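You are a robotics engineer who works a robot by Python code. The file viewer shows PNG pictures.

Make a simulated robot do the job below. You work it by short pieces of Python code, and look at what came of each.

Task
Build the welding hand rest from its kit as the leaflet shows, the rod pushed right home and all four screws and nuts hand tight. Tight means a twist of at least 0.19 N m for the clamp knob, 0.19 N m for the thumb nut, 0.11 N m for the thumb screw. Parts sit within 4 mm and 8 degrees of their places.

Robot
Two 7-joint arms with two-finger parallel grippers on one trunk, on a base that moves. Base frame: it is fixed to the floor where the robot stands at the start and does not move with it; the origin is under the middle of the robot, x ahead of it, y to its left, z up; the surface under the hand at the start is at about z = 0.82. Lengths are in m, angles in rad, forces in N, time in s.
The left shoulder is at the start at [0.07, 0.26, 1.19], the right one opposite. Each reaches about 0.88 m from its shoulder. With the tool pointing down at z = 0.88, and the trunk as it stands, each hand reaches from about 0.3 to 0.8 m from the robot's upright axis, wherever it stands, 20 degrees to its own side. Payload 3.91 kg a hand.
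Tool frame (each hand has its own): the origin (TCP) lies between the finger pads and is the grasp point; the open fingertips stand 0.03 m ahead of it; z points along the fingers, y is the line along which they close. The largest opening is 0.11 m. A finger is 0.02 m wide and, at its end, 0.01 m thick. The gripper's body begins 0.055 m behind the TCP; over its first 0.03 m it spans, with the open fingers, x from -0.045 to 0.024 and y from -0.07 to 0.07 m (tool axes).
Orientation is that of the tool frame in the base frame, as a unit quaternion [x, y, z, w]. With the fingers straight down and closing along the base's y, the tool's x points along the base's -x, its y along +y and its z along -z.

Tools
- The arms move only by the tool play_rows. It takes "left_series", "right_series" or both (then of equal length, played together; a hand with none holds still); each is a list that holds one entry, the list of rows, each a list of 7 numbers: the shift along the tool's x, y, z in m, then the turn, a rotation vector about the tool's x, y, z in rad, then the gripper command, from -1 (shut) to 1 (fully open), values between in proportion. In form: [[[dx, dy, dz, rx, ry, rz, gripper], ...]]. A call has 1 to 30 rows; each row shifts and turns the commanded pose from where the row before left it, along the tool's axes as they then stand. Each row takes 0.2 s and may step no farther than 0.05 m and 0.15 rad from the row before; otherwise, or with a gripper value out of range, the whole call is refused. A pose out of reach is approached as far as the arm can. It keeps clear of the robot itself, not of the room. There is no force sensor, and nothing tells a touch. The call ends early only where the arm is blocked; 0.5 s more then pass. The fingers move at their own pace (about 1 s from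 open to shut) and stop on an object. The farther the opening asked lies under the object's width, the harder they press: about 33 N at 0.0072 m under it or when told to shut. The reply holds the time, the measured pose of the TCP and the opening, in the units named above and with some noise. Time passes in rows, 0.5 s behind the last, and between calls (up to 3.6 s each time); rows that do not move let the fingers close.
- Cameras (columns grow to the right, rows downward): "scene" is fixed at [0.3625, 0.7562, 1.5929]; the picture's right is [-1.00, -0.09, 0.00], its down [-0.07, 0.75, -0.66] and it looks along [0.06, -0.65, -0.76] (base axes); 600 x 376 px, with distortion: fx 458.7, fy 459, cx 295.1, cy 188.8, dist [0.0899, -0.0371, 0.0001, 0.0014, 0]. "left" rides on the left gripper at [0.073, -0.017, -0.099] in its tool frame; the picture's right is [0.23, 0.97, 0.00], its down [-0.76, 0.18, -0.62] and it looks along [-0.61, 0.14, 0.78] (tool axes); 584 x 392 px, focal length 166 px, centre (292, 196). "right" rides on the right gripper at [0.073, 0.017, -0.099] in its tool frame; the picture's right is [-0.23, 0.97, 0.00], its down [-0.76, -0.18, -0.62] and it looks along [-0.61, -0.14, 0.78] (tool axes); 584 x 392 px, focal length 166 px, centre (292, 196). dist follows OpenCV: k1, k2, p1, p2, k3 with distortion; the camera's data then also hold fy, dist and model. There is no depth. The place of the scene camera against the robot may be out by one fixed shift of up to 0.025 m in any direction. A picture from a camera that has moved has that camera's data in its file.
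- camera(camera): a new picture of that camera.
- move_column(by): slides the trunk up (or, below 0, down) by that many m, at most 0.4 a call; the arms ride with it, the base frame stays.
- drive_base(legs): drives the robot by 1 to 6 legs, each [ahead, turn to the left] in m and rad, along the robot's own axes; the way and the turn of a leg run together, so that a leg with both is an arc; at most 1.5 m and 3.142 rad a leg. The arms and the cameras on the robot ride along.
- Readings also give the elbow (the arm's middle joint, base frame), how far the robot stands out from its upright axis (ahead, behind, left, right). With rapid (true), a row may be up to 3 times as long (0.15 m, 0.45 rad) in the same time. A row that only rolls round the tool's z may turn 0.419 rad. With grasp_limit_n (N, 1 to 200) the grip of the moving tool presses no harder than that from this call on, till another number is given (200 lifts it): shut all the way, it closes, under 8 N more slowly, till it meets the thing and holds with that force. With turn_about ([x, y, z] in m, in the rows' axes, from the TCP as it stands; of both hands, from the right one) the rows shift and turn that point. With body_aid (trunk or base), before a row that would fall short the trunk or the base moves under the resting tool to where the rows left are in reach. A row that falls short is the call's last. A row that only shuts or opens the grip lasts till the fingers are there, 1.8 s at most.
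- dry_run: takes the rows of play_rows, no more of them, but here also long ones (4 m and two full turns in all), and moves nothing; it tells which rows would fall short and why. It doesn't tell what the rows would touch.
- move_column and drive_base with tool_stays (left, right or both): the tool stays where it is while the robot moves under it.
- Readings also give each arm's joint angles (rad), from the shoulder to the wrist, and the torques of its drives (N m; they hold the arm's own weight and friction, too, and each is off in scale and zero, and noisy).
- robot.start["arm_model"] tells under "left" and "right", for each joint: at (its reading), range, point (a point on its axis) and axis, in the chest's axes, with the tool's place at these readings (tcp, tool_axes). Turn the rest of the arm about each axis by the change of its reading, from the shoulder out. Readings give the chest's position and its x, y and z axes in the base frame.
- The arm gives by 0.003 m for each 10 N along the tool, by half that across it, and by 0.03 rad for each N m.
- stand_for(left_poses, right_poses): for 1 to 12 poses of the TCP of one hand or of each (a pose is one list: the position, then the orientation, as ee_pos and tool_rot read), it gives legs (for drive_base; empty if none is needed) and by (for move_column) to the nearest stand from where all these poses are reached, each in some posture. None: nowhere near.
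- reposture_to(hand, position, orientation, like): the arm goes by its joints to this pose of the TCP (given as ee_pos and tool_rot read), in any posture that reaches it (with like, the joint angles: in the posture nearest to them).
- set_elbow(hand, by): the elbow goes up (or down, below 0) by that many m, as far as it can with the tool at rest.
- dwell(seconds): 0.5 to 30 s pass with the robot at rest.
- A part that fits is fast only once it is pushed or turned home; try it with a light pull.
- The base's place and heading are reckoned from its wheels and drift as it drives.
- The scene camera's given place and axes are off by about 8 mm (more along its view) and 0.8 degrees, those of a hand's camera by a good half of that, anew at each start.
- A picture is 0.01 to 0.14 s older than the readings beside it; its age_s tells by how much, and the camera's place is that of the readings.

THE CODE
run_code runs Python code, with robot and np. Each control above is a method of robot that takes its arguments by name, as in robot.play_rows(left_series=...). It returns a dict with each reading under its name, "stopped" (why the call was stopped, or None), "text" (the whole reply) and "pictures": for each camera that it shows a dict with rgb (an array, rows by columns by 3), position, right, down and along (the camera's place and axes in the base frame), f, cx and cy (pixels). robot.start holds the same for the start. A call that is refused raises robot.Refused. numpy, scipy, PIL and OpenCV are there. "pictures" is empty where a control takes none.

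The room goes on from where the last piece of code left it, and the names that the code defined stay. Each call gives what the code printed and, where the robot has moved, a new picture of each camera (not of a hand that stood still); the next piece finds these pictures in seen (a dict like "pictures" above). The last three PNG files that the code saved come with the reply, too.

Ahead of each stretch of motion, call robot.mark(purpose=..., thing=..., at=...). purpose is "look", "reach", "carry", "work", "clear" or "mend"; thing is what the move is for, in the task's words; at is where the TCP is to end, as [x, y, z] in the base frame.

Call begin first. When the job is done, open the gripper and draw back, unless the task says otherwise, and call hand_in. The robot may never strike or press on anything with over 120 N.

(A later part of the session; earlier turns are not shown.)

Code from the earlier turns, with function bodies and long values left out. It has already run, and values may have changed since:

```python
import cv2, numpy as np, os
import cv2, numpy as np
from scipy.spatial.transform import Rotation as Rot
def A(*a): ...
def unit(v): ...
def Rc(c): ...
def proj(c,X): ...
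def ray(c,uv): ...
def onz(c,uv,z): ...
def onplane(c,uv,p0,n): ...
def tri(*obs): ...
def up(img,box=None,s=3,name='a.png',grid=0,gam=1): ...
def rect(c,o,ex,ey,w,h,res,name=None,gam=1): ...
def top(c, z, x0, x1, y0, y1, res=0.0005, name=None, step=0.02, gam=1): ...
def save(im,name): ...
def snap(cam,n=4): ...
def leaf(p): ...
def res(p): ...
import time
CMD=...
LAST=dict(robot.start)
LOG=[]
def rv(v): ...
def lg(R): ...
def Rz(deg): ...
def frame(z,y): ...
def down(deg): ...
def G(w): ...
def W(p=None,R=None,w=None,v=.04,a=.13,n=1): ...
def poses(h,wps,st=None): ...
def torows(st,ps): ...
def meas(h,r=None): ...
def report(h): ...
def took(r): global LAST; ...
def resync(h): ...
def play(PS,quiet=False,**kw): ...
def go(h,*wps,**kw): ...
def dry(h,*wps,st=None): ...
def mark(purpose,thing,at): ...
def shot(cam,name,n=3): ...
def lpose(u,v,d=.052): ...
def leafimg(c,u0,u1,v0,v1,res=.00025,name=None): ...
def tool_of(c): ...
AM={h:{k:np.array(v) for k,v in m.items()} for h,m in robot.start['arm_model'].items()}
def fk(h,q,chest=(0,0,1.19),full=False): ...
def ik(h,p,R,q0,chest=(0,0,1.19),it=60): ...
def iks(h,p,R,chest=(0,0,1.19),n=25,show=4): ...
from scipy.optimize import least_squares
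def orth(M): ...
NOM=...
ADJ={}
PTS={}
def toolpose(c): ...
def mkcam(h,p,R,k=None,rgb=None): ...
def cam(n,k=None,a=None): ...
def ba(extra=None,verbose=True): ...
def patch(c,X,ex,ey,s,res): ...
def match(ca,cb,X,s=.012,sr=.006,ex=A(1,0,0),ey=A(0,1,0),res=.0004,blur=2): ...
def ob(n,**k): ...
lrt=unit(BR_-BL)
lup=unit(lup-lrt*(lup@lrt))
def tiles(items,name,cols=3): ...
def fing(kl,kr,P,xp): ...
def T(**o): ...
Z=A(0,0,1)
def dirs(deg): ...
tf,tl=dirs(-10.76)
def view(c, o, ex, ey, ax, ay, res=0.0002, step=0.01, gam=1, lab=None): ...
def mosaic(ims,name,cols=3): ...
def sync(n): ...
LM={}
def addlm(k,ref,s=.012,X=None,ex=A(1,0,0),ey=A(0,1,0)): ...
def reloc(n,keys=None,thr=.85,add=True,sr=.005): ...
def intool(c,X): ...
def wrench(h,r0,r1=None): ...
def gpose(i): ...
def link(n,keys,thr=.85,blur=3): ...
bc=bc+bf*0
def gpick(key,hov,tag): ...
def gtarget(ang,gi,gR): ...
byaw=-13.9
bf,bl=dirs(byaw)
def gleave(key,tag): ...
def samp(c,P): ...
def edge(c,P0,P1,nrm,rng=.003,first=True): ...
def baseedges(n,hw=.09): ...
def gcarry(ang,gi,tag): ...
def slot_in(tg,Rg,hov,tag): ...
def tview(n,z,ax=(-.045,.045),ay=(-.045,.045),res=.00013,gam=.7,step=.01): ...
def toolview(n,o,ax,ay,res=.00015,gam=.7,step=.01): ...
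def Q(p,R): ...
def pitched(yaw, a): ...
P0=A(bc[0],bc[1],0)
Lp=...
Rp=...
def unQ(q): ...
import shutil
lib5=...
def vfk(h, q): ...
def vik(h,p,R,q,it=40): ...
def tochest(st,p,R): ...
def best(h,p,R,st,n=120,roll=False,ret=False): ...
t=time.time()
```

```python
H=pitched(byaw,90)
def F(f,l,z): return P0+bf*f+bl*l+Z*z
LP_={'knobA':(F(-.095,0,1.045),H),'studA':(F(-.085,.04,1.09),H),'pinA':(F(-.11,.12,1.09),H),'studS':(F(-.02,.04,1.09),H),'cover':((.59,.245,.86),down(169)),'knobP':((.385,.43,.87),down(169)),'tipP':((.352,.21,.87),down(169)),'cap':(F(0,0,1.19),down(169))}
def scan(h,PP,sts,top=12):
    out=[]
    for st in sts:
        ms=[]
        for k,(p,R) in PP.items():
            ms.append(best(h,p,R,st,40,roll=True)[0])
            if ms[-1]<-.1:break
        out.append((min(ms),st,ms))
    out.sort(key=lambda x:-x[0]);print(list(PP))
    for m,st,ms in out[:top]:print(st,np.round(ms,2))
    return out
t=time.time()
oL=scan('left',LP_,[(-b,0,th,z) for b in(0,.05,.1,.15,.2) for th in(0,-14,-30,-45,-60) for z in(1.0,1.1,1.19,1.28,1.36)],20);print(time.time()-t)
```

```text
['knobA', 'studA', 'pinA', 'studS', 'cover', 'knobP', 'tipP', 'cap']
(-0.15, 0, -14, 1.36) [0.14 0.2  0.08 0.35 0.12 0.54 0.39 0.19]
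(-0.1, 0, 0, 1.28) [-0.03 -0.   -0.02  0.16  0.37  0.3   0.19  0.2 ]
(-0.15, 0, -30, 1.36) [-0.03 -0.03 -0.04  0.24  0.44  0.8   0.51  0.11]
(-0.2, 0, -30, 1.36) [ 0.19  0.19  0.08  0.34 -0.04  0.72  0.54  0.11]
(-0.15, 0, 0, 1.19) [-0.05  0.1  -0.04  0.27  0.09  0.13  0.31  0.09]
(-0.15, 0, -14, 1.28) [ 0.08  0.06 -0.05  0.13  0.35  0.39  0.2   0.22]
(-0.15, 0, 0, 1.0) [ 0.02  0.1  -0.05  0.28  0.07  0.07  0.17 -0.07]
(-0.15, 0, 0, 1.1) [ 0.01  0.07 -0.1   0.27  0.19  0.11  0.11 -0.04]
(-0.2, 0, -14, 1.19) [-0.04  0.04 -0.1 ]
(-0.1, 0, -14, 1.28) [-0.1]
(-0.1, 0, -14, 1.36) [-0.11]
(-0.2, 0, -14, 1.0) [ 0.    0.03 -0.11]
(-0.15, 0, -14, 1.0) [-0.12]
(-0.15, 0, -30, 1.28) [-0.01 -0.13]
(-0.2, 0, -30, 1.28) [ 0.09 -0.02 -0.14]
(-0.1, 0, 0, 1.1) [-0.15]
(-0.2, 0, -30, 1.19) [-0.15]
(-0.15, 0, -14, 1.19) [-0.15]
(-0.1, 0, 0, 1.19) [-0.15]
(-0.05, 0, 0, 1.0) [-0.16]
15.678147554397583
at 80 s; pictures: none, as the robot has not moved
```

```python
LP_={'pinA':(F(-.10,.12,1.09),H),'knobA':(F(-.09,0,1.045),H),'studS':(F(-.02,.04,1.09),H),'knobP':((.385,.43,.87),down(169)),'nutP':((.37,.3,.87),down(169)),'washP':((.425,.21,.87),down(169)),'cover':((.59,.245,.86),down(169))}
def scan(h,PP,sts,top=12,cut=-.1,nk=None):
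    out=[]
    for st in sts:
        ms=[]
        for k,(p,R) in PP.items():
            ms.append(best(h,p,R,st,40,roll=True)[0])
            if ms[-1]<cut and len(ms)<=(nk or 99):break
        out.append((min(ms[:nk]),st,ms))
    out.sort(key=lambda x:-x[0]);print(list(PP))
    for m,st,ms in out[:top]:print(st,np.round(ms,2))
    return out
t=time.time()
oL=scan('left',LP_,[(-b,y,th,z) for b in(.1,.15,.2,.25) for y in(-.1,0,.1) for th in(15,0,-14,-30,-45) for z in(1.1,1.2,1.3,1.4)],25,.1,6);print(time.time()-t)
```

```text
['pinA', 'knobA', 'studS', 'knobP', 'nutP', 'washP', 'cover']
(-0.25, 0, -14, 1.4) [ 0.52  0.44  0.44  0.43  0.57  0.48 -9.  ]
(-0.15, -0.1, 15, 1.3) [ 0.32  0.4   0.57  0.38  0.41  0.41 -9.  ]
(-0.25, -0.1, 0, 1.3) [ 0.41  0.44  0.66  0.31  0.41  0.39 -9.  ]
(-0.25, 0.1, -14, 1.3) [ 0.29  0.3   0.36  0.36  0.33  0.35 -9.  ]
(-0.2, 0, -14, 1.4) [ 0.37  0.29  0.41  0.62  0.56  0.54 -9.  ]
(-0.2, -0.1, -14, 1.4) [ 0.36  0.29  0.53  0.44  0.61  0.57 -9.  ]
(-0.2, 0, 0, 1.3) [ 0.32  0.28  0.34  0.4   0.35  0.38 -9.  ]
(-0.15, 0, 15, 1.3) [ 0.39  0.31  0.39  0.42  0.37  0.28 -9.  ]
(-0.25, 0, 0, 1.3) [ 0.47  0.28  0.56  0.38  0.39  0.34 -9.  ]
(-0.2, 0, 0, 1.4) [ 0.56  0.26  0.4   0.52  0.53  0.36 -9.  ]
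(-0.15, -0.1, 0, 1.4) [ 0.37  0.26  0.58  0.46  0.57  0.52 -9.  ]
(-0.25, 0, -30, 1.4) [ 0.26  0.43  0.56  0.73  0.66  0.58 -9.  ]
(-0.25, 0, -14, 1.3) [ 0.26  0.25  0.33  0.38  0.35  0.37 -9.  ]
(-0.2, -0.1, 0, 1.3) [ 0.25  0.28  0.49  0.43  0.38  0.4  -9.  ]
(-0.25, 0, 0, 1.2) [ 0.31  0.31  0.47  0.24  0.39  0.25 -9.  ]
(-0.2, 0.1, 0, 1.3) [ 0.27  0.24  0.32  0.37  0.33  0.36 -9.  ]
(-0.2, 0.1, 0, 1.4) [ 0.25  0.26  0.33  0.5   0.51  0.22 -9.  ]
(-0.15, 0, 0, 1.4) [ 0.36  0.22  0.28  0.57  0.53  0.52 -9.  ]
(-0.25, -0.1, -14, 1.3) [ 0.22  0.34  0.44  0.38  0.37  0.38 -9.  ]
(-0.15, 0, 15, 1.2) [ 0.22  0.21  0.31  0.25  0.21  0.24 -9.  ]
(-0.25, 0.1, 0, 1.3) [ 0.33  0.26  0.36  0.4   0.44  0.21 -9.  ]
(-0.2, -0.1, 15, 1.2) [ 0.32  0.31  0.6   0.26  0.27  0.19 -9.  ]
(-0.1, -0.1, 15, 1.4) [ 0.44  0.19  0.54  0.51  0.49  0.43 -9.  ]
(-0.25, 0.1, -14, 1.4) [ 0.43  0.19  0.31  0.58  0.53  0.42 -9.  ]
(-0.25, 0.1, 0, 1.2) [ 0.4   0.29  0.4   0.23  0.21  0.18 -9.  ]
37.210373401641846
at 80 s; pictures: none, as the robot has not moved
```

```python
FL=rv((0,0,np.pi))
def scanR(mk,sts,als,top=10,h='right'):
    out=[]
    for al in als:
      for fl in(0,1):
        for st in sts:
            ms=[]
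            for p,R in mk(al):
                ms.append(best(h,p,R@FL if fl else R,st,40)[0])
                if ms[-1]<0:break
            out.append((min(ms),al,fl,st,ms))
    out.sort(key=lambda x:-x[0])
    for o in out[:top]:print(o[1:4],np.round(o[4],2))
    return out
sts=[(-b,0,th,z) for b in(0,.08,.16) for th in(15,0,-15,-30) for z in(1.1,1.19,1.3)]
t=time.time()
print('head');oH=scanR(lambda a:[(F(-.02,0,1.08),pitched(byaw,90-a)),((.44,-.39,.855),pitched(-1.3,-a)),(F(-.02,0,1.19),pitched(byaw,90-a))],sts,(0,20,35,50),16)
sts0=[(0,0,0,1.19),(0,0,0,1.3),(0,0,-15,1.19),(-.08,0,0,1.19),(-.08,0,-15,1.19)]
for hd in(0,90):
    print('post',hd);scanR(lambda a:[(F(0,0,.98),pitched(byaw+hd,90-a)),((.385,-.163,.855),pitched(-10.76,-a)),(F(0,0,1.07),pitched(byaw+hd,90-a))],sts0,(0,20,35),6)
    for h0 in(9.5,99.5):
        print('sleeve',h0,hd);scanR(lambda a:[(F(0,0,.99),pitched(byaw+hd,90-a)),((.545,-.253,.92),pitched(h0,90-a)),(F(0,0,1.25),pitched(byaw+hd,90-a))],sts0,(0,20,35),5)
print(time.time()-t)
```

```text
head
(0, 0, (-0.16, 0, -15, 1.3)) [0.09 0.36 0.05]
(0, 1, (-0.16, 0, -15, 1.3)) [0.09 0.32 0.05]
(0, 1, (-0.16, 0, -15, 1.19)) [0.05 0.27 0.04]
(0, 1, (-0.16, 0, -15, 1.1)) [0.04 0.13 0.04]
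(0, 0, (-0.16, 0, -15, 1.1)) [0.04 0.24 0.04]
(0, 0, (-0.16, 0, -15, 1.19)) [0.05 0.17 0.04]
(0, 0, (-0.16, 0, -30, 1.1)) [0.05 0.09 0.03]
(0, 1, (-0.08, 0, -30, 1.1)) [0.01 0.16 0.01]
(0, 0, (-0.08, 0, -30, 1.19)) [0.02 0.2  0.01]
(0, 1, (-0.08, 0, -30, 1.19)) [0.02 0.28 0.01]
(0, 0, (-0.08, 0, -30, 1.1)) [0.01 0.25 0.01]
(0, 1, (-0.08, 0, -30, 1.3)) [0.   0.16 0.02]
(0, 0, (-0.08, 0, -30, 1.3)) [0.   0.22 0.02]
(35, 1, (-0.16, 0, 0, 1.3)) [-0.]
(50, 1, (0, 0, 15, 1.1)) [-0.]
(35, 1, (-0.16, 0, -15, 1.19)) [-0.]
post 0
(20, 1, (-0.08, 0, -15, 1.19)) [-0.]
(20, 0, (-0.08, 0, -15, 1.19)) [-0.]
(35, 0, (-0.08, 0, -15, 1.19)) [-0.01]
(35, 1, (-0.08, 0, -15, 1.19)) [-0.01]
(0, 1, (-0.08, 0, -15, 1.19)) [-0.11]
(0, 0, (-0.08, 0, -15, 1.19)) [-0.11]
sleeve 9.5 0
(20, 0, (-0.08, 0, -15, 1.19)) [-0.02]
(20, 1, (-0.08, 0, -15, 1.19)) [-0.02]
(35, 0, (-0.08, 0, -15, 1.19)) [-0.03]
(35, 1, (-0.08, 0, -15, 1.19)) [-0.03]
(35, 1, (-0.08, 0, 0, 1.19)) [-0.1]
sleeve 99.5 0
(20, 0, (-0.08, 0, -15, 1.19)) [-0.02]
(20, 1, (-0.08, 0, -15, 1.19)) [-0.02]
(35, 0, (-0.08, 0, -15, 1.19)) [-0.03]
(35, 1, (-0.08, 0, -15, 1.19)) [-0.03]
(35, 1, (-0.08, 0, 0, 1.19)) [-0.1]
post 90
(0, 1, (-0.08, 0, -15, 1.19)) [0.76 0.25 0.63]
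(20, 0, (-0.08, 0, -15, 1.19)) [0.69 0.2  0.62]
(0, 1, (0, 0, -15, 1.19)) [0.48 0.2  0.35]
(20, 1, (0, 0, 0, 1.3)) [0.39 0.17 0.2 ]
(35, 1, (0, 0, 0, 1.3)) [0.32 0.29 0.16]
(35, 0, (-0.08, 0, 0, 1.19)) [0.42 0.16 0.38]
sleeve 9.5 90
(35, 1, (-0.08, 0, -15, 1.19)) [0.68 0.82 0.74]
(35, 0, (-0.08, 0, -15, 1.19)) [0.68 0.82 0.74]
(20, 1, (-0.08, 0, -15, 1.19)) [0.68 0.77 0.68]
(20, 0, (-0.08, 0, -15, 1.19)) [0.68 0.77 0.67]
(0, 1, (-0.08, 0, -15, 1.19)) [0.74 0.63 0.61]
sleeve 99.5 90
(20, 0, (-0.08, 0, 0, 1.19)) [0.43 0.56 0.42]
(20, 1, (-0.08, 0, 0, 1.19)) [0.42 0.58 0.42]
(35, 0, (-0.08, 0, 0, 1.19)) [0.42 0.59 0.5 ]
(35, 1, (-0.08, 0, 0, 1.19)) [0.41 0.52 0.51]
(20, 1, (0, 0, -15, 1.19)) [0.39 0.55 0.38]
31.43044924736023
at 80 s; pictures: none, as the robot has not moved
```

```python
def stand(b,th,z): return (round(-b*np.cos(np.radians(th)),3),round(-b*np.sin(np.radians(th)),3),th,z)
RP_={'hdS0':(F(-.02,0,1.07),H),'hdA0':(F(-.02,0,1.18),H),'hdS25':(F(-.02,0,1.08),pitched(byaw,65)),'hdA25':(F(-.02,0,1.19),pitched(byaw,65)),'hdP0':((.43,-.39,.858),down(-1.3)),'hdP25':((.44,-.39,.855),pitched(-1.3,-25)),'poP':((.385,-.163,.855),pitched(-10.76,-20)),'poP0':((.385,-.163,.855),pitched(-10.76,0)),'poS':(F(0,0,.97),pitched(byaw+90,70)),'slP':((.545,-.253,.92),pitched(9.5,70)),'slA':(F(0,0,1.23),pitched(byaw+90,70)),'pinP':((.279,-.197,.89),down(0))}
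LP_['spP']=((.5,.07,.865),down(169))
print(list(RP_),list(LP_))
for th in(-14,-25,-35):
  for b in(.1,.16,.22):
    for z in(1.2,1.33):
        st=stand(b,th,z)
        print(b,th,z,' '.join('%5.2f'%max(-.99,best('right',p,R,st,50)[0]) for p,R in RP_.values()),'|',' '.join('%5.2f'%max(-.99,best('left',p,R,st,40,True)[0]) for p,R in LP_.values()))
```

```text
['hdS0', 'hdA0', 'hdS25', 'hdA25', 'hdP0', 'hdP25', 'poP', 'poP0', 'poS', 'slP', 'slA', 'pinP'] ['pinA', 'knobA', 'studS', 'knobP', 'nutP', 'washP', 'cover', 'spP']
0.1 -14 1.2 -0.02 -0.18 -0.13 -0.02  0.24 -0.14 -0.05  0.02  0.76  0.84  0.69 -0.08 | -0.31 -0.24 -0.05  0.10  0.30  0.11  0.20  0.14
0.1 -14 1.33 -0.01  0.02  0.05 -0.11  0.44 -0.99  0.18  0.18  0.80  0.86  0.65  0.13 | -0.10 -0.07  0.19  0.48  0.35  0.32  0.45  0.38
0.16 -14 1.2  0.03  0.02  0.05  0.05  0.25 -0.99  0.16  0.14  0.81  0.90  0.83  0.01 | -0.13 -0.18  0.07  0.25  0.16  0.20  0.23  0.19
0.16 -14 1.33  0.18  0.03  0.22  0.07  0.38 -0.99  0.14  0.26  0.72  0.71  0.84  0.25 |  0.14  0.16  0.28  0.43  0.36  0.36  0.25  0.43
0.22 -14 1.2  0.22  0.22  0.22  0.14  0.20 -0.99  0.06  0.30  0.71  0.75  0.74  0.18 |  0.05 -0.01  0.27  0.33  0.10  0.30 -0.09  0.22
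0.22 -14 1.33  0.26  0.23  0.40  0.25 -0.99 -0.99 -0.99  0.24  0.57  0.25  0.75  0.17 |  0.30  0.13  0.21  0.43  0.38  0.39 -0.99  0.17
0.1 -25 1.2 -0.01 -0.01  0.01 -0.04  0.28 -0.99 -0.01  0.12  0.66  0.76  0.68  0.11 | -0.46 -0.26 -0.14  0.35  0.14  0.33  0.19  0.09
0.1 -25 1.33  0.13 -0.00  0.19  0.04  0.28 -0.99  0.03  0.22  0.59  0.64  0.68  0.18 | -0.29 -0.13  0.19  0.61  0.43  0.33  0.43  0.34
0.16 -25 1.2  0.18  0.18  0.19  0.05  0.28 -0.99 -0.00  0.20  0.59  0.66  0.62  0.09 | -0.27 -0.22 -0.06  0.14  0.24  0.32  0.23  0.14
0.16 -25 1.33  0.17  0.18  0.35  0.21 -0.99 -0.99 -0.99  0.16  0.49  0.39  0.63  0.43 |  0.04  0.09  0.18  0.57  0.46  0.34  0.44  0.37
0.22 -25 1.2  0.28  0.35  0.29  0.20 -0.99 -0.99 -0.99  0.08  0.48  0.43  0.52  0.24 | -0.08 -0.20  0.08  0.25  0.07  0.36  0.24  0.24
0.22 -25 1.33  0.20  0.26  0.36  0.31 -0.99 -0.99 -0.99 -0.99  0.23 -0.99  0.53  0.22 |  0.19  0.11  0.16  0.48  0.37  0.36  0.21  0.40
0.1 -35 1.2  0.11  0.13  0.14 -0.00  0.17 -0.99 -0.16  0.11  0.46  0.55  0.49  0.26 | -0.61 -0.29 -0.25  0.27  0.00  0.17  0.29  0.17
0.1 -35 1.33  0.12  0.10  0.20  0.16 -0.99 -0.99 -0.16  0.06  0.38  0.42  0.49  0.26 | -0.36 -0.30  0.09  0.52  0.33  0.39  0.45  0.33
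0.16 -35 1.2  0.15  0.22  0.19  0.09 -0.99 -0.99 -0.99 -0.03  0.39  0.44  0.43  0.12 | -0.40 -0.28 -0.09  0.34  0.15  0.27  0.33  0.21
0.16 -35 1.33  0.15  0.13  0.25  0.20 -0.99 -0.99 -0.99  0.00  0.26 -0.99  0.44  0.26 | -0.14  0.09  0.15  0.59  0.44  0.36  0.44  0.35
0.22 -35 1.2  0.17  0.27  0.19  0.06 -0.99 -0.99 -0.99 -0.05  0.26 -0.99  0.32  0.29 | -0.22 -0.21 -0.08  0.45  0.25  0.27  0.36  0.26
0.22 -35 1.33  0.17  0.15  0.27  0.21 -0.99 -0.99 -0.99 -0.99 -0.99 -0.99  0.33  0.25 |  0.09  0.05  0.09  0.61  0.43  0.36  0.41  0.38
at 80 s; pictures: none, as the robot has not moved
```

```python
p=cam('L29')['p'].copy();mark('clear','disc',p+Z*.12)
go('left',W(CMD['left']['p']+Z*.003,w=.09,n=2),W(p+Z*.03,v=.02),W(p+Z*.07),quiet=True)
shot('left','L30');baseedges('L30')
go('left',W(p+Z*.12+bl*.12,down(225),w=.04))
mosaic([top(cam(n),0,-.9,.3,-.6,.6,.003,None,.2) for n in('L13','L17','L7','L25')],'a.png',4)
mosaic([view('L30',bc+Z*.056,bf,bl,(-.04,.04),(-.04,.04),.00015,gam=.7)],'b.png')
```

```text
L30 F,L,N,R [ 0.    0.4  -1.65 -1.15 -1.65   nan   nan  0.2 ]
left t=82.5 p [0.4351 0.0786 1.0264] dp mm [ 0.2  2.1 -1.6] dR deg [-0.21 -0.09 -0.08] gap 0.0405 q [ 2.05  0.21 -1.84  2.03 -1.22  0.34  1.03] tq [19.07, 1.52, 6.15, -4.24, 0.47, -0.22, -0.24] ch 1.1898
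at 83 s; pictures: scene, left, a.png, b.png
```

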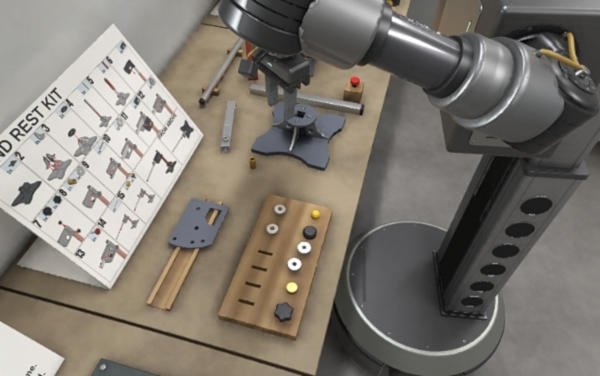

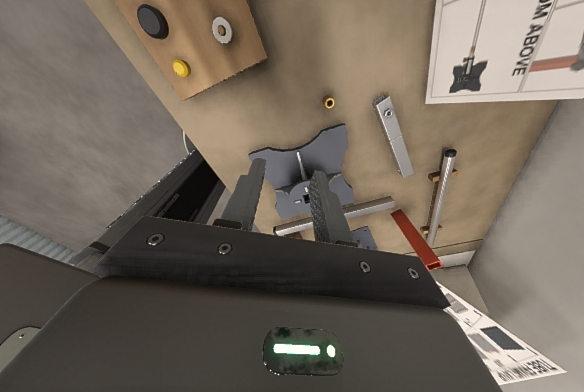

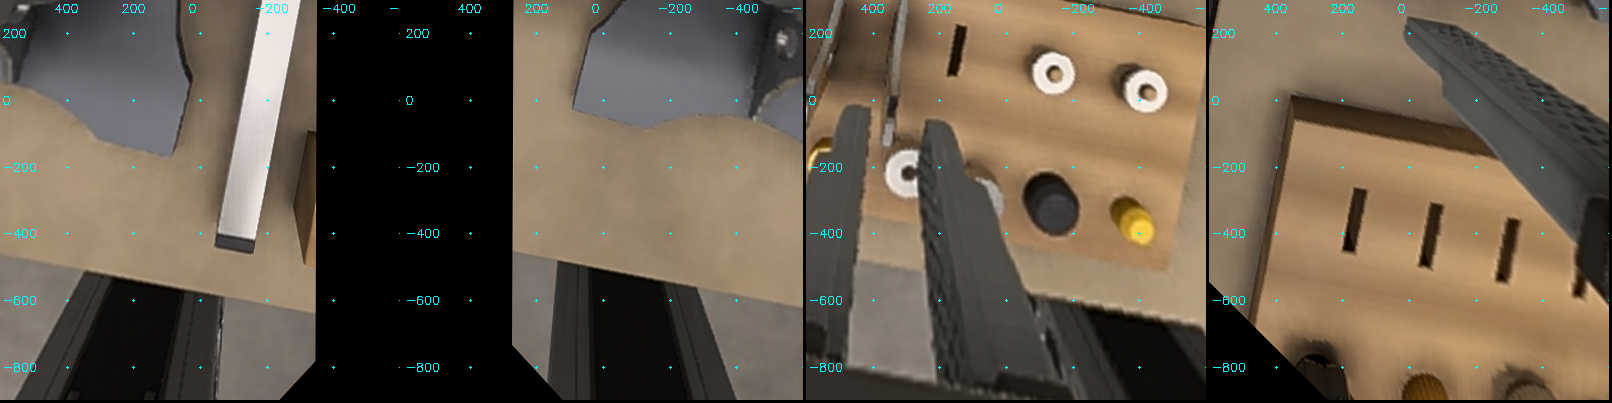

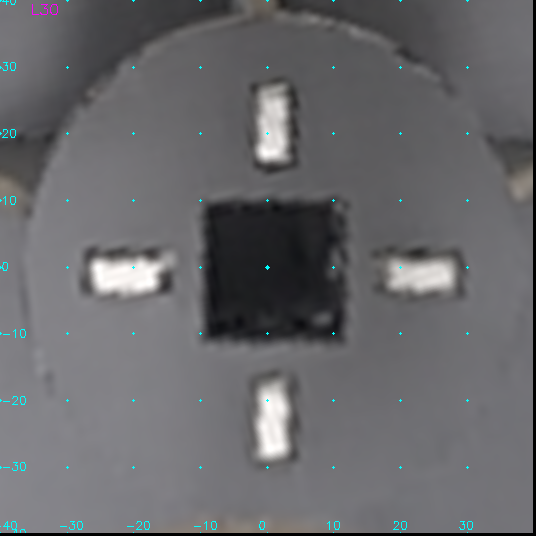

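```python
shot('left','L31');shot('right','R11');shot('scene','S13',6)
ODO={'R':np.eye(3),'t':np.zeros(3)}
def meas(h,r=None):
    r=r or LAST;o=r.get('odo',{'R':np.eye(3),'t':np.zeros(3)})
    return o['R']@np.array(r[h+'_ee_pos'])+o['t'],o['R']@Rot.from_quat(r[h+'_tool_rot']).as_matrix()
def took(r):
    global LAST
    r['odo']=ODO;LAST=r;LOG.append({k:v for k,v in r.items() if k!='pictures'})
def toolpose(c):
    h=c['cam'];o=c['rd'].get('odo',{'R':np.eye(3),'t':np.zeros(3)})
    if 'tp0' not in c:
        t,C=NOM[h];R1=orth(Rc(c)).T@C;p1=c['position']-R1@t
        p2=np.array(c['rd'][h+'_ee_pos']);R2=Rot.from_quat(c['rd'][h+'_tool_rot']).as_matrix();c['tp0']=((p1+p2)/2,R1@rv(.5*lg(R1.T@R2)))
    p,R=c['tp0'];return o['R']@p+o['t'],o['R']@R
def chestpose(r=None):
    r=r or LAST;o=r.get('odo',{'R':np.eye(3),'t':np.zeros(3)});return o['R']@np.array(r['chest position'])+o['t'],o['R']@np.array(r['chest axes']).T
def mystand():
    p,R=chestpose();return (p[0],p[1],np.degrees(np.arctan2(R[1,0],R[0,0])),p[2])
def wrench(h,r0,r1=None):
    r1=r1 or LAST;q=np.array(r1[h+'_joint angles']);J=fk(h,q,full=True)[2];Rs=chestpose(r1)[1];J=np.vstack([Rs@J[:3],Rs@J[3:]])
    dt=np.array(r1[h+'_joint torques'])-np.array(r0[h+'_joint torques']);w=1/A(.7,.7,.6,.6,.3,.15,.07)
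    F_=np.linalg.lstsq(np.vstack([J.T*w[:,None],np.diag([1/30]*3+[1/.4]*3)]),np.r_[dt*w,np.zeros(6)],rcond=None)[0];print('applied F(f,l,z)',np.round(np.array([bf,bl,Z])@F_[:3],1),'M',np.round(np.array([bf,bl,Z])@F_[3:],2));return F_
def drive(legs,**kw):
    global ODO
    ODO={'R':ODO['R'].copy(),'t':ODO['t'].copy()}
    r=robot.drive_base(legs=legs,**kw);took(r);print(r['stopped'],r['robot x, y, heading'],mystand())
    for h in CMD:resync(h)
def column(by,**kw):
    r=robot.move_column(by=by,**kw);took(r);print(r['stopped'],mystand())
    for h in CMD:resync(h)
mark('reach','post',(.385,-.163,.855))
drive([[-.21,-.2426]])
print(LAST['text'])
```

```text
None [-0.2088, 0.0231, -0.237] (np.float64(-0.2064), np.float64(0.0227), np.float64(-13.822231267532885), np.float64(1.19))
clock: 84.6
left_ee_pos: [0.2324, -0.0066, 1.027]
left_tool_rot: [0.963, 0.269, 0.003, -0.001]
left_finger_gap: 0.0405
left_joint angles: [2.046, 0.202, -1.838, 2.026, -1.218, 0.344, 1.035]
left_joint torques: [18.13, 1.17, 5.19, -4.44, 0.42, -0.33, -0.06]
left_elbow: [0.2635, 0.2261, 1.3554]
right_ee_pos: [0.0986, -0.361, 1.0281]
right_tool_rot: [0.215, 0.977, 0.003, 0.0]
right_finger_gap: 0.0602
right_joint angles: [2.15, 0.84, -1.939, 2.384, -1.346, 0.316, -3.011]
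right_joint torques: [16.03, -4.23, 5.44, -3.01, -0.25, -0.22, -0.08]
right_elbow: [-0.0338, -0.5552, 1.3315]
trunk travel left (down, up): [-0.7, 0.24]
robot x, y, heading: [-0.2088, 0.0231, -0.237]
stands out: [0.494, 0.284, 0.377, 0.598]
chest position: [-0.2064, 0.0227, 1.19]
chest axes: [[0.971, -0.2389, 0.0015], [0.2389, 0.971, 0.0005], [-0.0016, -0.0001, 1.0]]
at 85 s; pictures: scene, right, left
```

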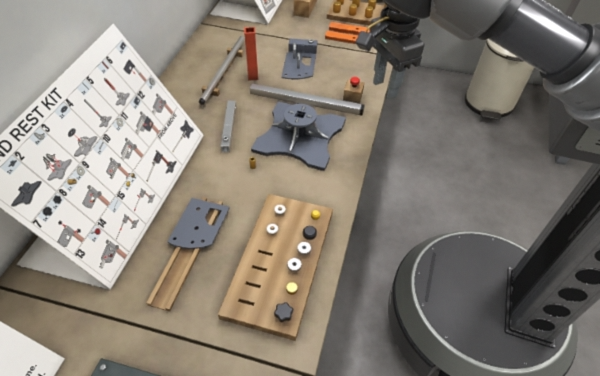

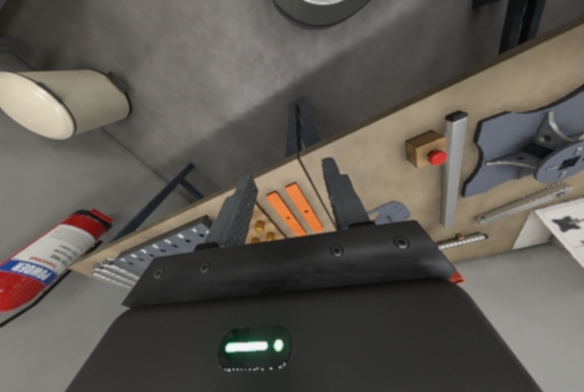

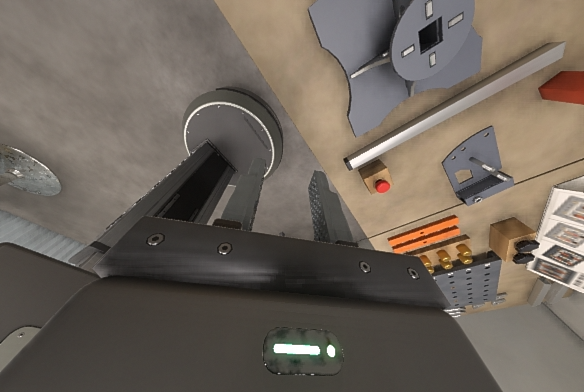

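```python
shot('left','L32');shot('right','R12');shot('scene','S14',6)
ADJ['L30']=np.r_[-bf*.0005+bl*.0009,0,0,0]
DZ=.8878
for k,d in(('dF',bf),('dN',-bf),('dL',bl),('dR',-bl)):addlm(k,'L30',.011,A(bc[0],bc[1],DZ)+d*.019)
addlm('hA','R8',.013,A(.4621,-.2704,.825));addlm('hB','R8',.018,A(.417,-.275,.825));addlm('hboss2','R8',.012,PTS['hboss']);addlm('pinT','R0',.014,PTS['pin'])
addlm('poN','L13',.014,A(.41,-.175,.84)+tl*.0073-tf*.153)
def lmobs(n,keys,thr=.8,sr=.008):
    c=cam(n);out=[]
    for k in keys:
        m=LM[k];Y,sc=match(cam(m['ref']),c,m['X'],m['s'],sr,m['ex'],m['ey'],blur=2.5)
        if sc>thr:out.append((n,k,m['X'],proj(c,Y)));print(n,k,np.round((Y-m['X'])*1e3,1),round(sc,2),end='; ')
    print();return out
def register(obs):
    R0_,t0=ODO['R'].copy(),ODO['t'].copy();ns=sorted({o[0] for o in obs});c0=A(.4,-.04,0)
    def f(x):
        Q_=rv((0,0,x[2]));ODO['R']=Q_@R0_;ODO['t']=Q_@(t0-c0)+c0+A(x[0],x[1],0)
        return np.concatenate([(proj(cam(n,None,x[3+6*ns.index(n):][:6]),X)-uv)/.4 for n,k,X,uv in obs]+[x[3:]/np.tile([.0006]*3+[.001]*3,len(ns)),x[:3]/(.01,.01,.006)])
    s=least_squares(f,np.zeros(3+6*len(ns)),x_scale=1e-3,loss='soft_l1',f_scale=2);r=f(s.x)
    for i,n in enumerate(ns):ADJ[n]=s.x[3+6*i:9+6*i]
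    print('drift',np.round(s.x[:2]*1e3,1),round(np.degrees(s.x[2]),2),np.round(np.linalg.norm(r[:2*len(obs)].reshape(-1,2),axis=1)*.4,1),[np.round(ADJ[n][:3]*1e3,1) for n in ns])
KS=['dF','dN','dL','dR','hA','hB','hboss2','pinT','poN']
o=lmobs('L32',KS)+lmobs('R12',KS);lmobs('S14',KS)
register(o);sync('L32');sync('R12');print(mystand())
```

```text
L32 dN [ 2.5 -1.   0. ] 0.81; L32 poN [1.8 1.2 0. ] 0.85; 
R12 hB [ 4.  -0.5  0. ] 0.85; 
S14 hA [ 2.1 -1.9  0. ] 0.83; S14 poN [-1.3  5.2  0. ] 0.82; 
drift [-2.7  0.7] 0.21 [0.3 0.6 0.4] [array([0.2, 0.1, 0.1]), array([-0.2, -0.1, -0.3])]
sync left [-1.1  0.8  0.6] [-0.03  0.05  0.17]
sync right [-1.9 -0.8 -0.3] [-0.07  0.03  0.16]
(np.float64(-0.20928968464434664), np.float64(0.02117431504769941), np.float64(-13.616459584767593), np.float64(1.19))
at 85 s; pictures: none, as the robot has not moved
```

```python
st=mystand()
def obsR(pitch,yaw): return rv(-bl*np.radians(pitch))@down(yaw)
for pit,yw,cp in((65,byaw+270,F(-.185,.075,1.07)),(55,byaw+270,F(-.17,.075,1.09)),(65,byaw+90,F(-.15,.02,1.05))):
    R=obsR(pit,yw);p=cp-R@NOM['left'][0];c=mkcam('left',p,R)
    print(np.round((p-P0)@np.array([bf,bl,Z]).T,3),best('left',p,R,st)[:2],np.round(proj(c,[F(0,0,.888),F(0,0,1.0),F(0,0,1.13),F(0,0,1.16)])).ravel())
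pc=A(.41,-.175,.83)+tl*.0073-tf*.02;pg=pc.copy();pg[2]=.854
dry('right',W(pg+Z*.05,down(-10.76)),W(pg),W(pg+Z*.09),W(F(0,-.02,1.045),pitched(byaw+90,90)),W(F(0,-.02,.975)))
R=obsR(65,byaw+270);dry('left',W(F(-.185,.075,1.07)-R@NOM['left'][0],R))
mosaic([view('L32',A(bc[0],bc[1],DZ),bf,bl,(-.045,.045),(-.045,.045),.00018,gam=.7),view('R12',A(bc[0],bc[1],DZ),bf,bl,(-.045,.045),(-.045,.045),.00018,gam=.7),view('S14',A(bc[0],bc[1],DZ),bf,bl,(-.045,.045),(-.045,.045),.00018,gam=.7)],'a.png')
```

```text
[-0.088  0.002  1.044] (np.float64(0.09917869253534595), array([ 1.8234,  0.1688, -2.4325,  2.33  ,  1.2328, -1.908 , -0.3069])) [213. 115. 286. 146. 394. 191. 424. 203.]
[-0.079  0.002  1.048] (np.float64(0.22299036302077768), array([ 2.2953, -0.1628, -2.3426,  2.2618, -1.1107, -0.6367,  2.3618])) [230. 116. 293. 149. 406. 207. 441. 226.]
[-0.068  0.093  0.993] (np.float64(0.15321899558279206), array([ 0.6557,  0.5709, -0.825 ,  2.333 , -0.3171, -1.6037,  2.8488])) [ 378.   65.  267.   19. -171. -163. -498. -299.]
right hand would fall short: row 1, 2, 3, 4, 5, 6, 7, 8, 9, 10, 11, 12 (row 1: joint 5, 7 at its end (1 is at the shoulder); short by 0.084 m and 0.07 rad; another posture of the arm reaches the last pose; with body_aid the robot looks for a place from which the rows are in reach)
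left hand would fall short: row 4 (row 4: the arm would meet the robot's body; short by 0.003 m and 0.052 rad; the last pose is in reach with the trunk moved by -0.05 m; with body_aid the robot looks for a place from which the rows are in reach)
at 85 s; pictures: scene, a.png
```

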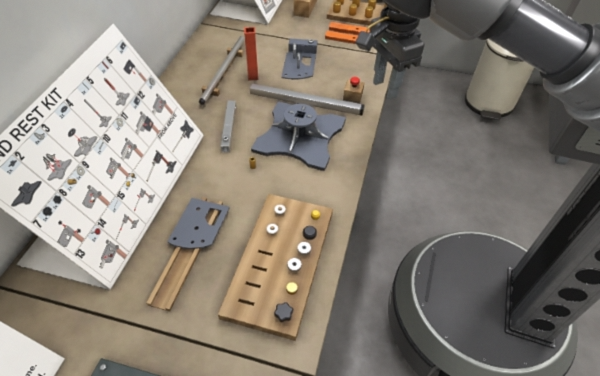

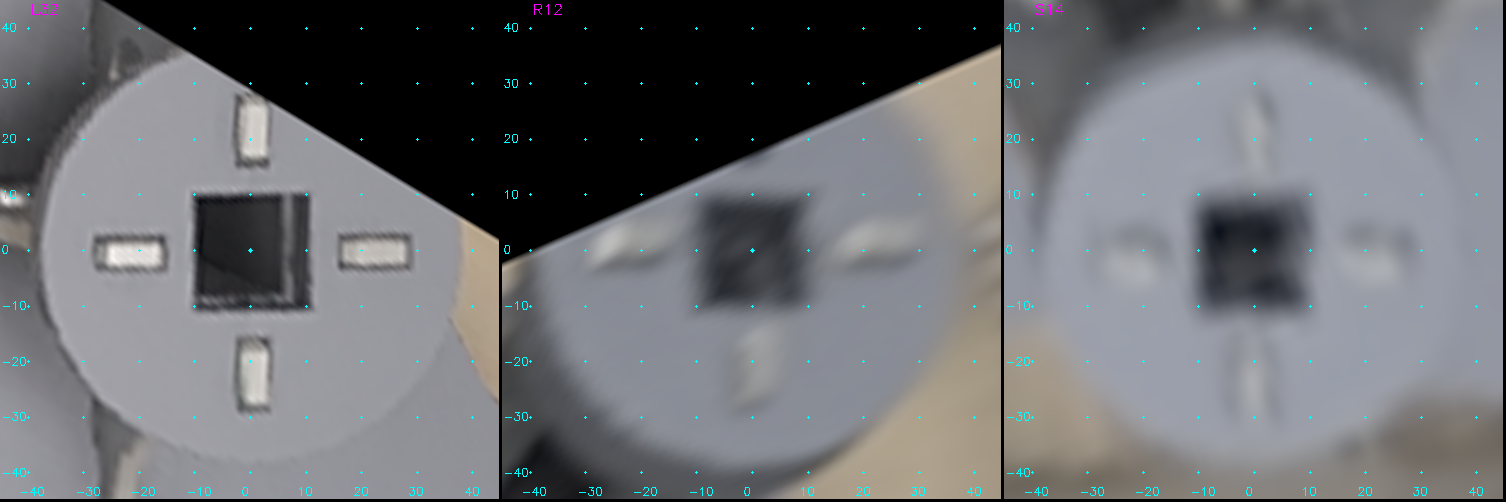

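```python
def sols(h,p,R,st=None,n=300,k=5,mm=-.02):
    st=st or mystand();q,m,P=best(h,p,R,st,n,ret=True);i=np.where(m>mm)[0]
    if not len(i):print('  none, best',round(m.max(),2));return
    i=i[np.argsort(P[i,3,2])]
    for j in sorted(set(list(i[np.linspace(0,len(i)-1,k).astype(int)])+[m.argmax()]),key=lambda j:P[j,3,2]):print('  m %.2f'%m[j],np.round(q[j],2),'elbow z %.2f'%(P[j,3,2]+st[3]))
for fl in(np.eye(3),FL):
    print('pick');sols('right',pg,down(-10.76)@fl,k=3);print('place');sols('right',F(0,-.02,1.045),pitched(byaw+90,90)@fl,k=3)
Rp0=down(169.24);Rp1=pitched(byaw+90,90)@FL
dry('right',W(A(.25,-.27,1.0),down(70)),W(pg+Z*.05,Rp0),W(pg),W(pg+Z*.09),W(F(0,-.02,1.045),Rp1),W(F(0,-.02,.975)))
R=obsR(55,byaw+270);dry('left',W(F(-.17,.085,1.09)-R@NOM['left'][0],R));
```

```text
pick
  m 0.06 [ 0.8  -0.28 -0.24  1.11 -0.04 -1.95  0.36] elbow z 0.96
  m 0.03 [ 1.04 -0.35 -0.62  0.59  1.44 -1.94 -0.87] elbow z 1.03
  m 0.25 [ 1.59 -0.15 -2.07  0.8  -1.21  0.36  2.53] elbow z 1.18
  m -0.00 [ 1.76 -0.22 -2.57  1.03 -0.67  0.64  2.98] elbow z 1.23
place
  m 0.06 [ 0.91 -0.04 -0.16  1.08 -1.4   0.03  0.43] elbow z 0.98
  m 0.75 [ 1.2   0.35 -1.32  1.35 -0.27  0.56  1.14] elbow z 1.07
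  m 0.77 [ 1.31  0.37 -1.56  1.36 -0.01  0.57  1.3 ] elbow z 1.09
  m 0.03 [ 1.65  0.14 -2.54  1.22  1.04  0.33  1.96] elbow z 1.20
pick
  m 0.06 [ 0.8  -0.28 -0.27  1.11  0.02 -1.95 -2.83] elbow z 0.96
  m 0.01 [ 1.04 -0.36 -0.61  0.57  1.45 -1.93  2.25] elbow z 1.04
  m 0.25 [ 1.6  -0.15 -2.09  0.81 -1.2   0.37 -0.6 ] elbow z 1.18
  m -0.00 [ 1.76 -0.22 -2.57  1.03 -0.67  0.64 -0.16] elbow z 1.23
place
  m 0.04 [ 0.91 -0.06 -0.13  1.07 -1.42  0.01 -2.73] elbow z 0.98
  m 0.75 [ 1.2   0.35 -1.31  1.35 -0.29  0.56 -2.01] elbow z 1.06
  m 0.77 [ 1.31  0.37 -1.57  1.36  0.    0.57 -1.83] elbow z 1.10
  m 0.03 [ 1.65  0.15 -2.53  1.22  1.03  0.34 -1.19] elbow z 1.19
right hand would fall short: row 1, 2, 3, 4, 5, 6, 7, 8, 9, 10 (row 1: joint 5, 7 at its end (1 is at the shoulder); short by 0.035 m and 0.332 rad; another posture of the arm reaches the last pose; with body_aid the robot looks for a place from which the rows are in reach)
every row is in reach
at 85 s; pictures: scene
```

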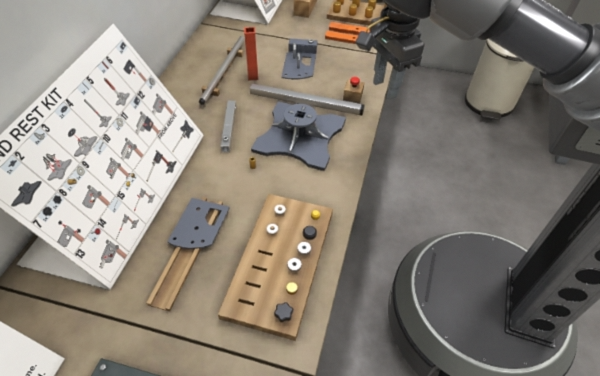

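```python
RO=obsR(55,byaw+270);pO=F(-.175,.09,1.09)-RO@NOM['left'][0]
PR=poses('right',[W(A(.24,-.28,1.0),down(-108),w=.04,a=.145),W(pg+Z*.075+A(-.01,-.01,0),down(-188),a=.145),W(pg+Z*.04,Rp0,w=.036,v=.02)])
PL=poses('left',[W(pO,RO,w=.04,n=14)])
print(robot.dry_run(left_series=[torows(CMD['left'],PL+[PL[-1]]*(len(PR)-len(PL)))],right_series=[torows(CMD['right'],PR)])['text'])
```

```text
every row is in reach
at 85 s; pictures: scene
```

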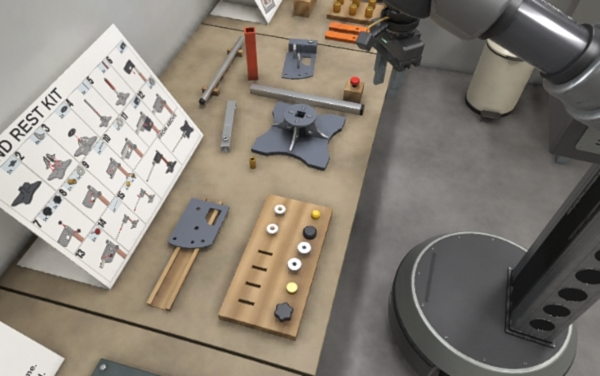

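```python
mark('reach','post',pg)
play({'left':PL,'right':PR})
shot('left','L33');shot('right','R13');shot('scene','S15')
mosaic([view('L33',A(bc[0],bc[1],DZ),bf,bl,(-.045,.045),(-.045,.045),.00018,gam=.7),view('R13',A(pc[0],pc[1],.84),-tl,tf,(-.05,.04),(-.03,.165),.0003,gam=.8)],'a.png')
```

```text
left t=89.7 p [ 0.3287 -0.0043  1.0479] dp mm [ 1.3 -1.7  0.2] dR deg [-0.26  0.15  0.04] gap 0.0405 q [ 2.23 -0.07 -2.25  2.31 -1.26 -0.67  2.38] tq [16.18, 4.24, 1.91, -3.77, -0.59, -0.83, -0.12] ch 1.1884
right t=89.7 p [ 0.3946 -0.1636  0.8919] dp mm [ 2.9  0.5 -2.1] dR deg [-0.01 -0.11 -0.06] gap 0.0363 q [ 1.68 -0.13 -2.08  0.87 -1.23  0.41 -0.57] tq [25.04, 0.41, 4.1, -4.06, -0.44, -0.17, -0.22] ch 1.1884
at 90 s; pictures: scene, right, left, a.png
```

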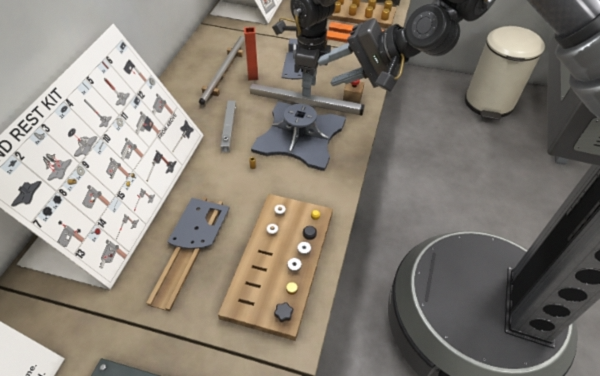

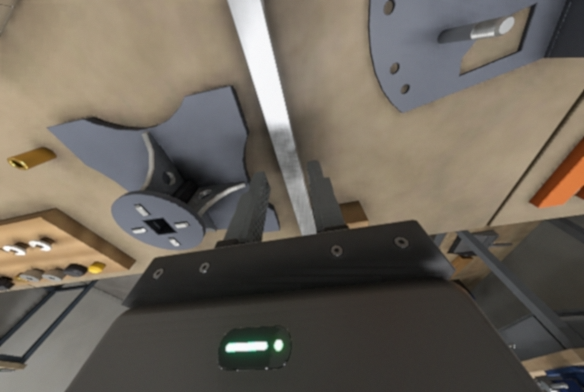

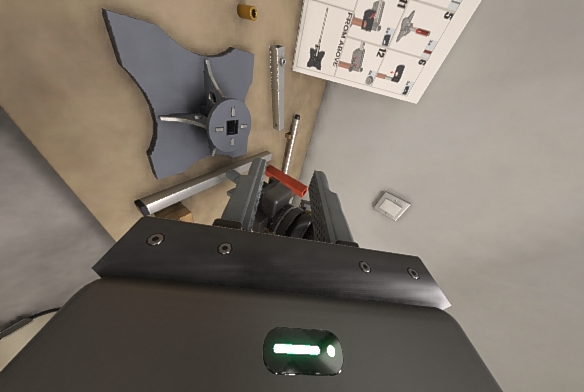

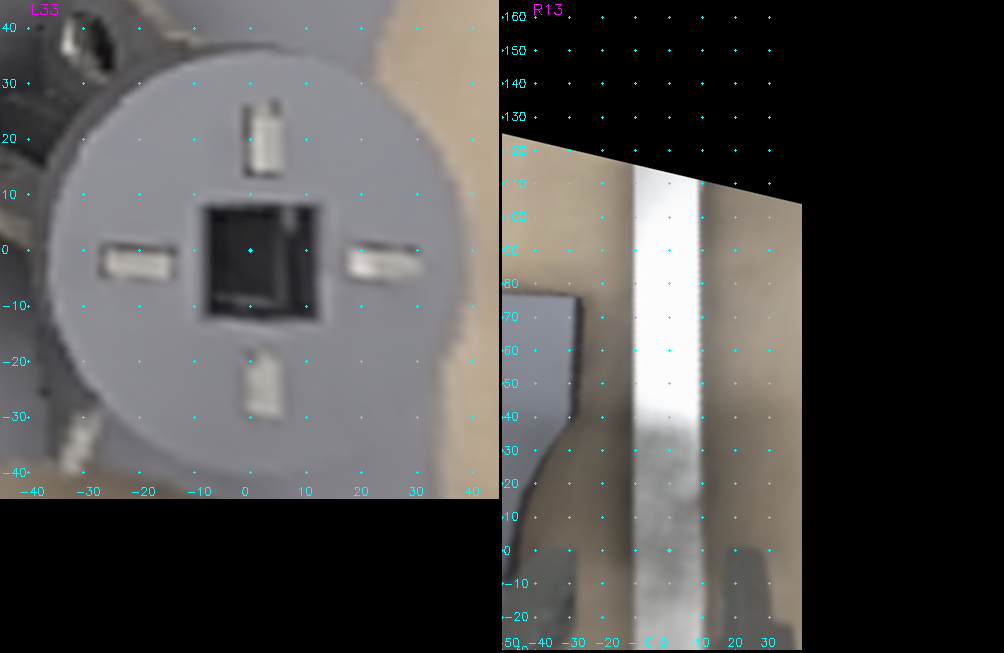

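```python
sync('R13');pg=pc+tl*.0004;pg[2]=.8535
go('right',W(pg,Rp0,v=.012),quiet=True)
go('right',W(w=0))
shot('right','R14');c=cam('R14')
pb=A(.41,-.175,.83)+tl*.0077-tf*.160
bt=intool(c,pb);ax=c['R'].T@tf;print('bottom in tool',bt,ax)
Rp1=pitched(byaw+90,90)@FL
ph=F(0,0,DZ+.015)-Rp1@A(bt[0],0,bt[2])
p0=CMD['right']['p'].copy()
Rm=lambda s:Rp0@rv(s*lg(Rp0.T@Rp1))
wp=[W(p0+Z*.03,v=.012),W(p0+Z*.09,v=.03),W(p0+Z*.17+bl*.02,Rm(.4),a=.1),W(ph+Z*.03-bl*.02,Rp1,a=.1),W(ph+Z*.012,v=.012),W(ph,v=.006)]
for p,R,g in poses('right',wp)[::2]:
    print(np.round(np.array([bf,bl,Z])@(p+R@bt-P0),3),np.round(np.array([bf,bl,Z])@(p+R@(bt+ax*.297)-P0),3),'cam',np.round(np.array([bf,bl,Z])@(p+R@NOM['right'][0]-P0),3))
dry('right',*wp);
```

```text
sync right [ 3.   0.8 -1.5] [ 0.03 -0.11 -0.03]
right t=91.7 p [ 0.3905 -0.1643  0.8543] dp mm [-1.3 -0.6  0.8] dR deg [0.01 0.11 0.06] gap 0.0195 q [ 1.61 -0.14 -2.09  0.85 -1.18  0.37 -0.58] tq [26.65, 0.78, 4.49, -3.66, -0.14, -0.21, -0.1] ch 1.1879
bottom in tool [-0.1389 -0.0011  0.0249] [ 1.      0.0013 -0.0018]
[-0.122 -0.13   0.839] [ 0.175 -0.114  0.839] cam [ 0.091 -0.137  0.962]
[-0.122 -0.13   0.859] [ 0.175 -0.114  0.859] cam [ 0.091 -0.137  0.982]
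[-0.122 -0.13   0.919] [ 0.175 -0.114  0.919] cam [ 0.091 -0.137  1.042]
[-0.117 -0.136  0.921] [ 0.174 -0.092  0.955] cam [ 0.082 -0.137  1.065]
[-0.11  -0.14   0.923] [ 0.17  -0.072  0.993] cam [ 0.073 -0.138  1.087]
[-0.1   -0.141  0.925] [ 0.163 -0.054  1.032] cam [ 0.064 -0.14   1.107]
[-0.089 -0.14   0.927] [ 0.151 -0.04   1.071] cam [ 0.056 -0.143  1.126]
[-0.076 -0.133  0.926] [ 0.136 -0.028  1.105] cam [ 0.047 -0.145  1.138]
[-0.064 -0.121  0.92 ] [ 0.116 -0.017  1.133] cam [ 0.038 -0.145  1.142]
[-0.05  -0.105  0.917] [ 0.094 -0.01   1.158] cam [ 0.031 -0.146  1.145]
[-0.037 -0.087  0.916] [ 0.07  -0.007  1.182] cam [ 0.025 -0.146  1.147]
[-0.024 -0.067  0.919] [ 0.046 -0.008  1.201] cam [ 0.021 -0.146  1.147]
[-0.012 -0.044  0.924] [ 0.022 -0.013  1.218] cam [ 0.018 -0.145  1.146]
[-0.001 -0.02   0.933] [-0.001 -0.021  1.23 ] cam [ 0.017 -0.143  1.144]
[-0.001 -0.007  0.921] [-0.001 -0.007  1.218] cam [ 0.017 -0.13   1.132]
[-0.001  0.     0.909] [-0.001 -0.001  1.206] cam [ 0.017 -0.123  1.12 ]
every row is in reach
at 92 s; pictures: scene, right
```

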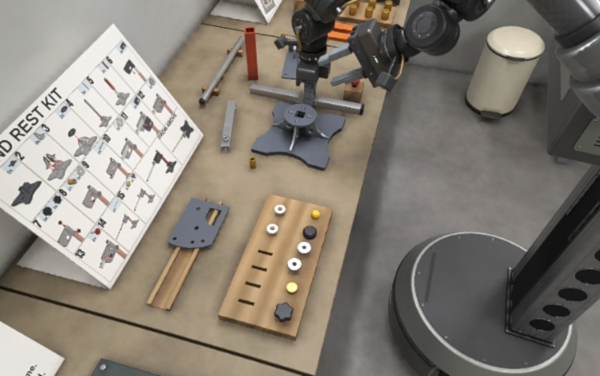

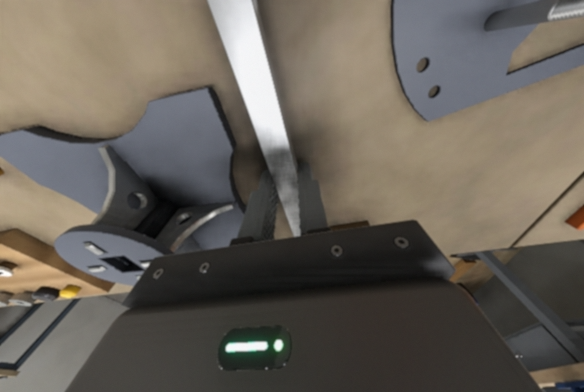

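```python
mark('carry','post',ph)
go('right',*wp)
shot('left','L34');shot('right','R15');shot('scene','S16',6)
def side(n,o,ax=(-.03,.03),ay=(-.03,.2),res=.00025,along='f',gam=.8,step=.01):
    return view(n,o,-bl if along=='f' else bf,Z,ax,ay,res,step,gam)
mosaic([side('L34',F(-.01,0,DZ)),side('S16',F(0,.01,DZ),along='l'),side('R15',F(0,-.01,1.0),along='l')],'a.png')
```

```text
right t=99.4 p [ 0.3977 -0.0632  1.0427] dp mm [-1.4  0.4  1. ] dR deg [-0.15  0.19  0.03] gap 0.0195 q [ 1.35  0.38 -1.67  1.37  0.11  0.57 -1.76] tq [26.71, 0.31, 10.22, 0.43, 2.44, 0.15, -0.12] ch 1.1898
at 99 s; pictures: scene, right, a.png
```

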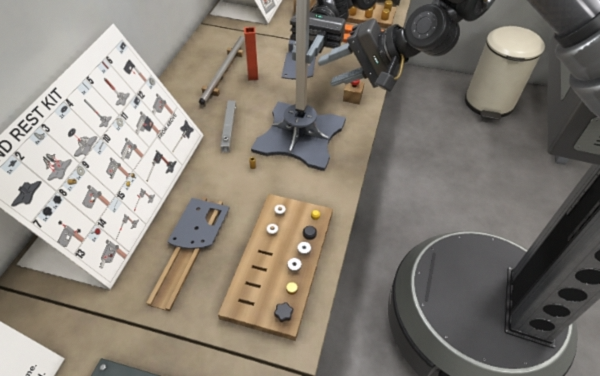

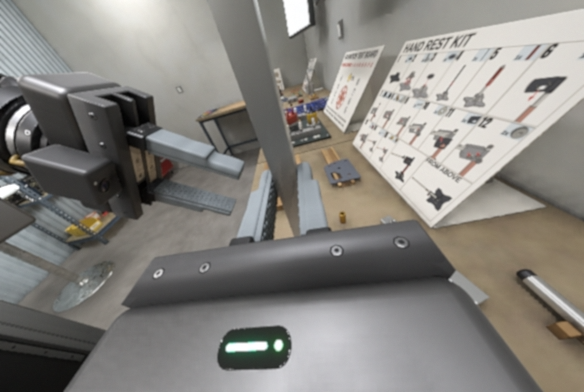

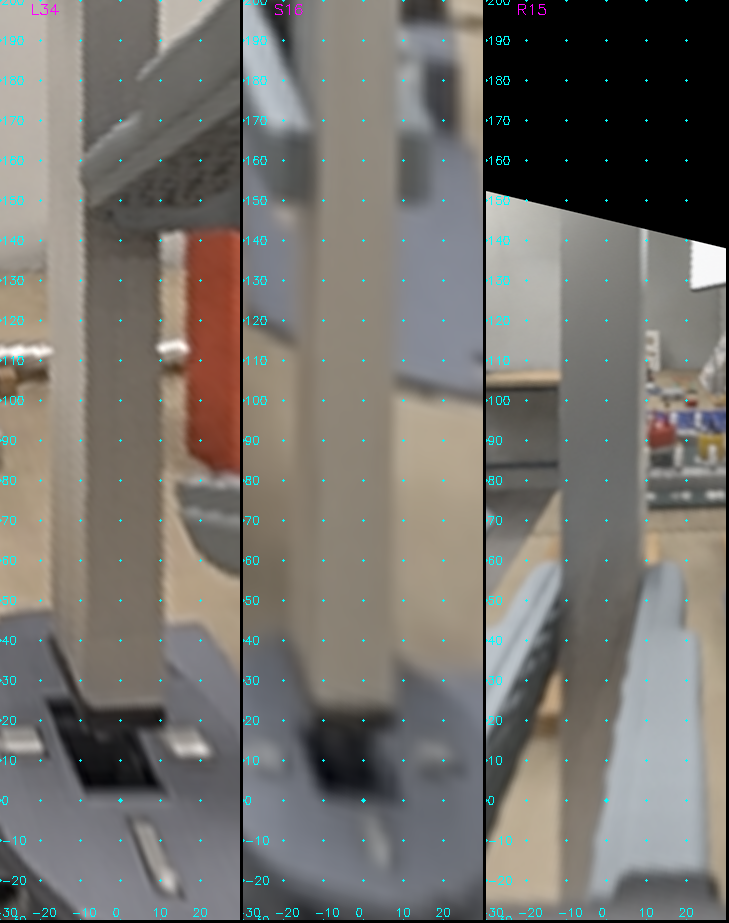

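```python
mosaic([side('L34',F(-.01,0,DZ),(-.025,.025),(-.01,.05),.0001,step=.005,gam=.6),side('S16',F(0,.01,DZ),(-.025,.025),(-.01,.05),.0001,'l',step=.005,gam=.6),view('R13',A(bc[0],bc[1],DZ),bf,bl,(-.03,.03),(-.03,.03),.0001,gam=.7)],'a.png')
c=cam('R15');print(np.array([bf,bl,Z])@(c['p']+c['R']@A(bt[0],0,bt[2])-P0))
```

```text
[-0.0023 -0.0011  0.9033]
at 99 s; pictures: a.png
```

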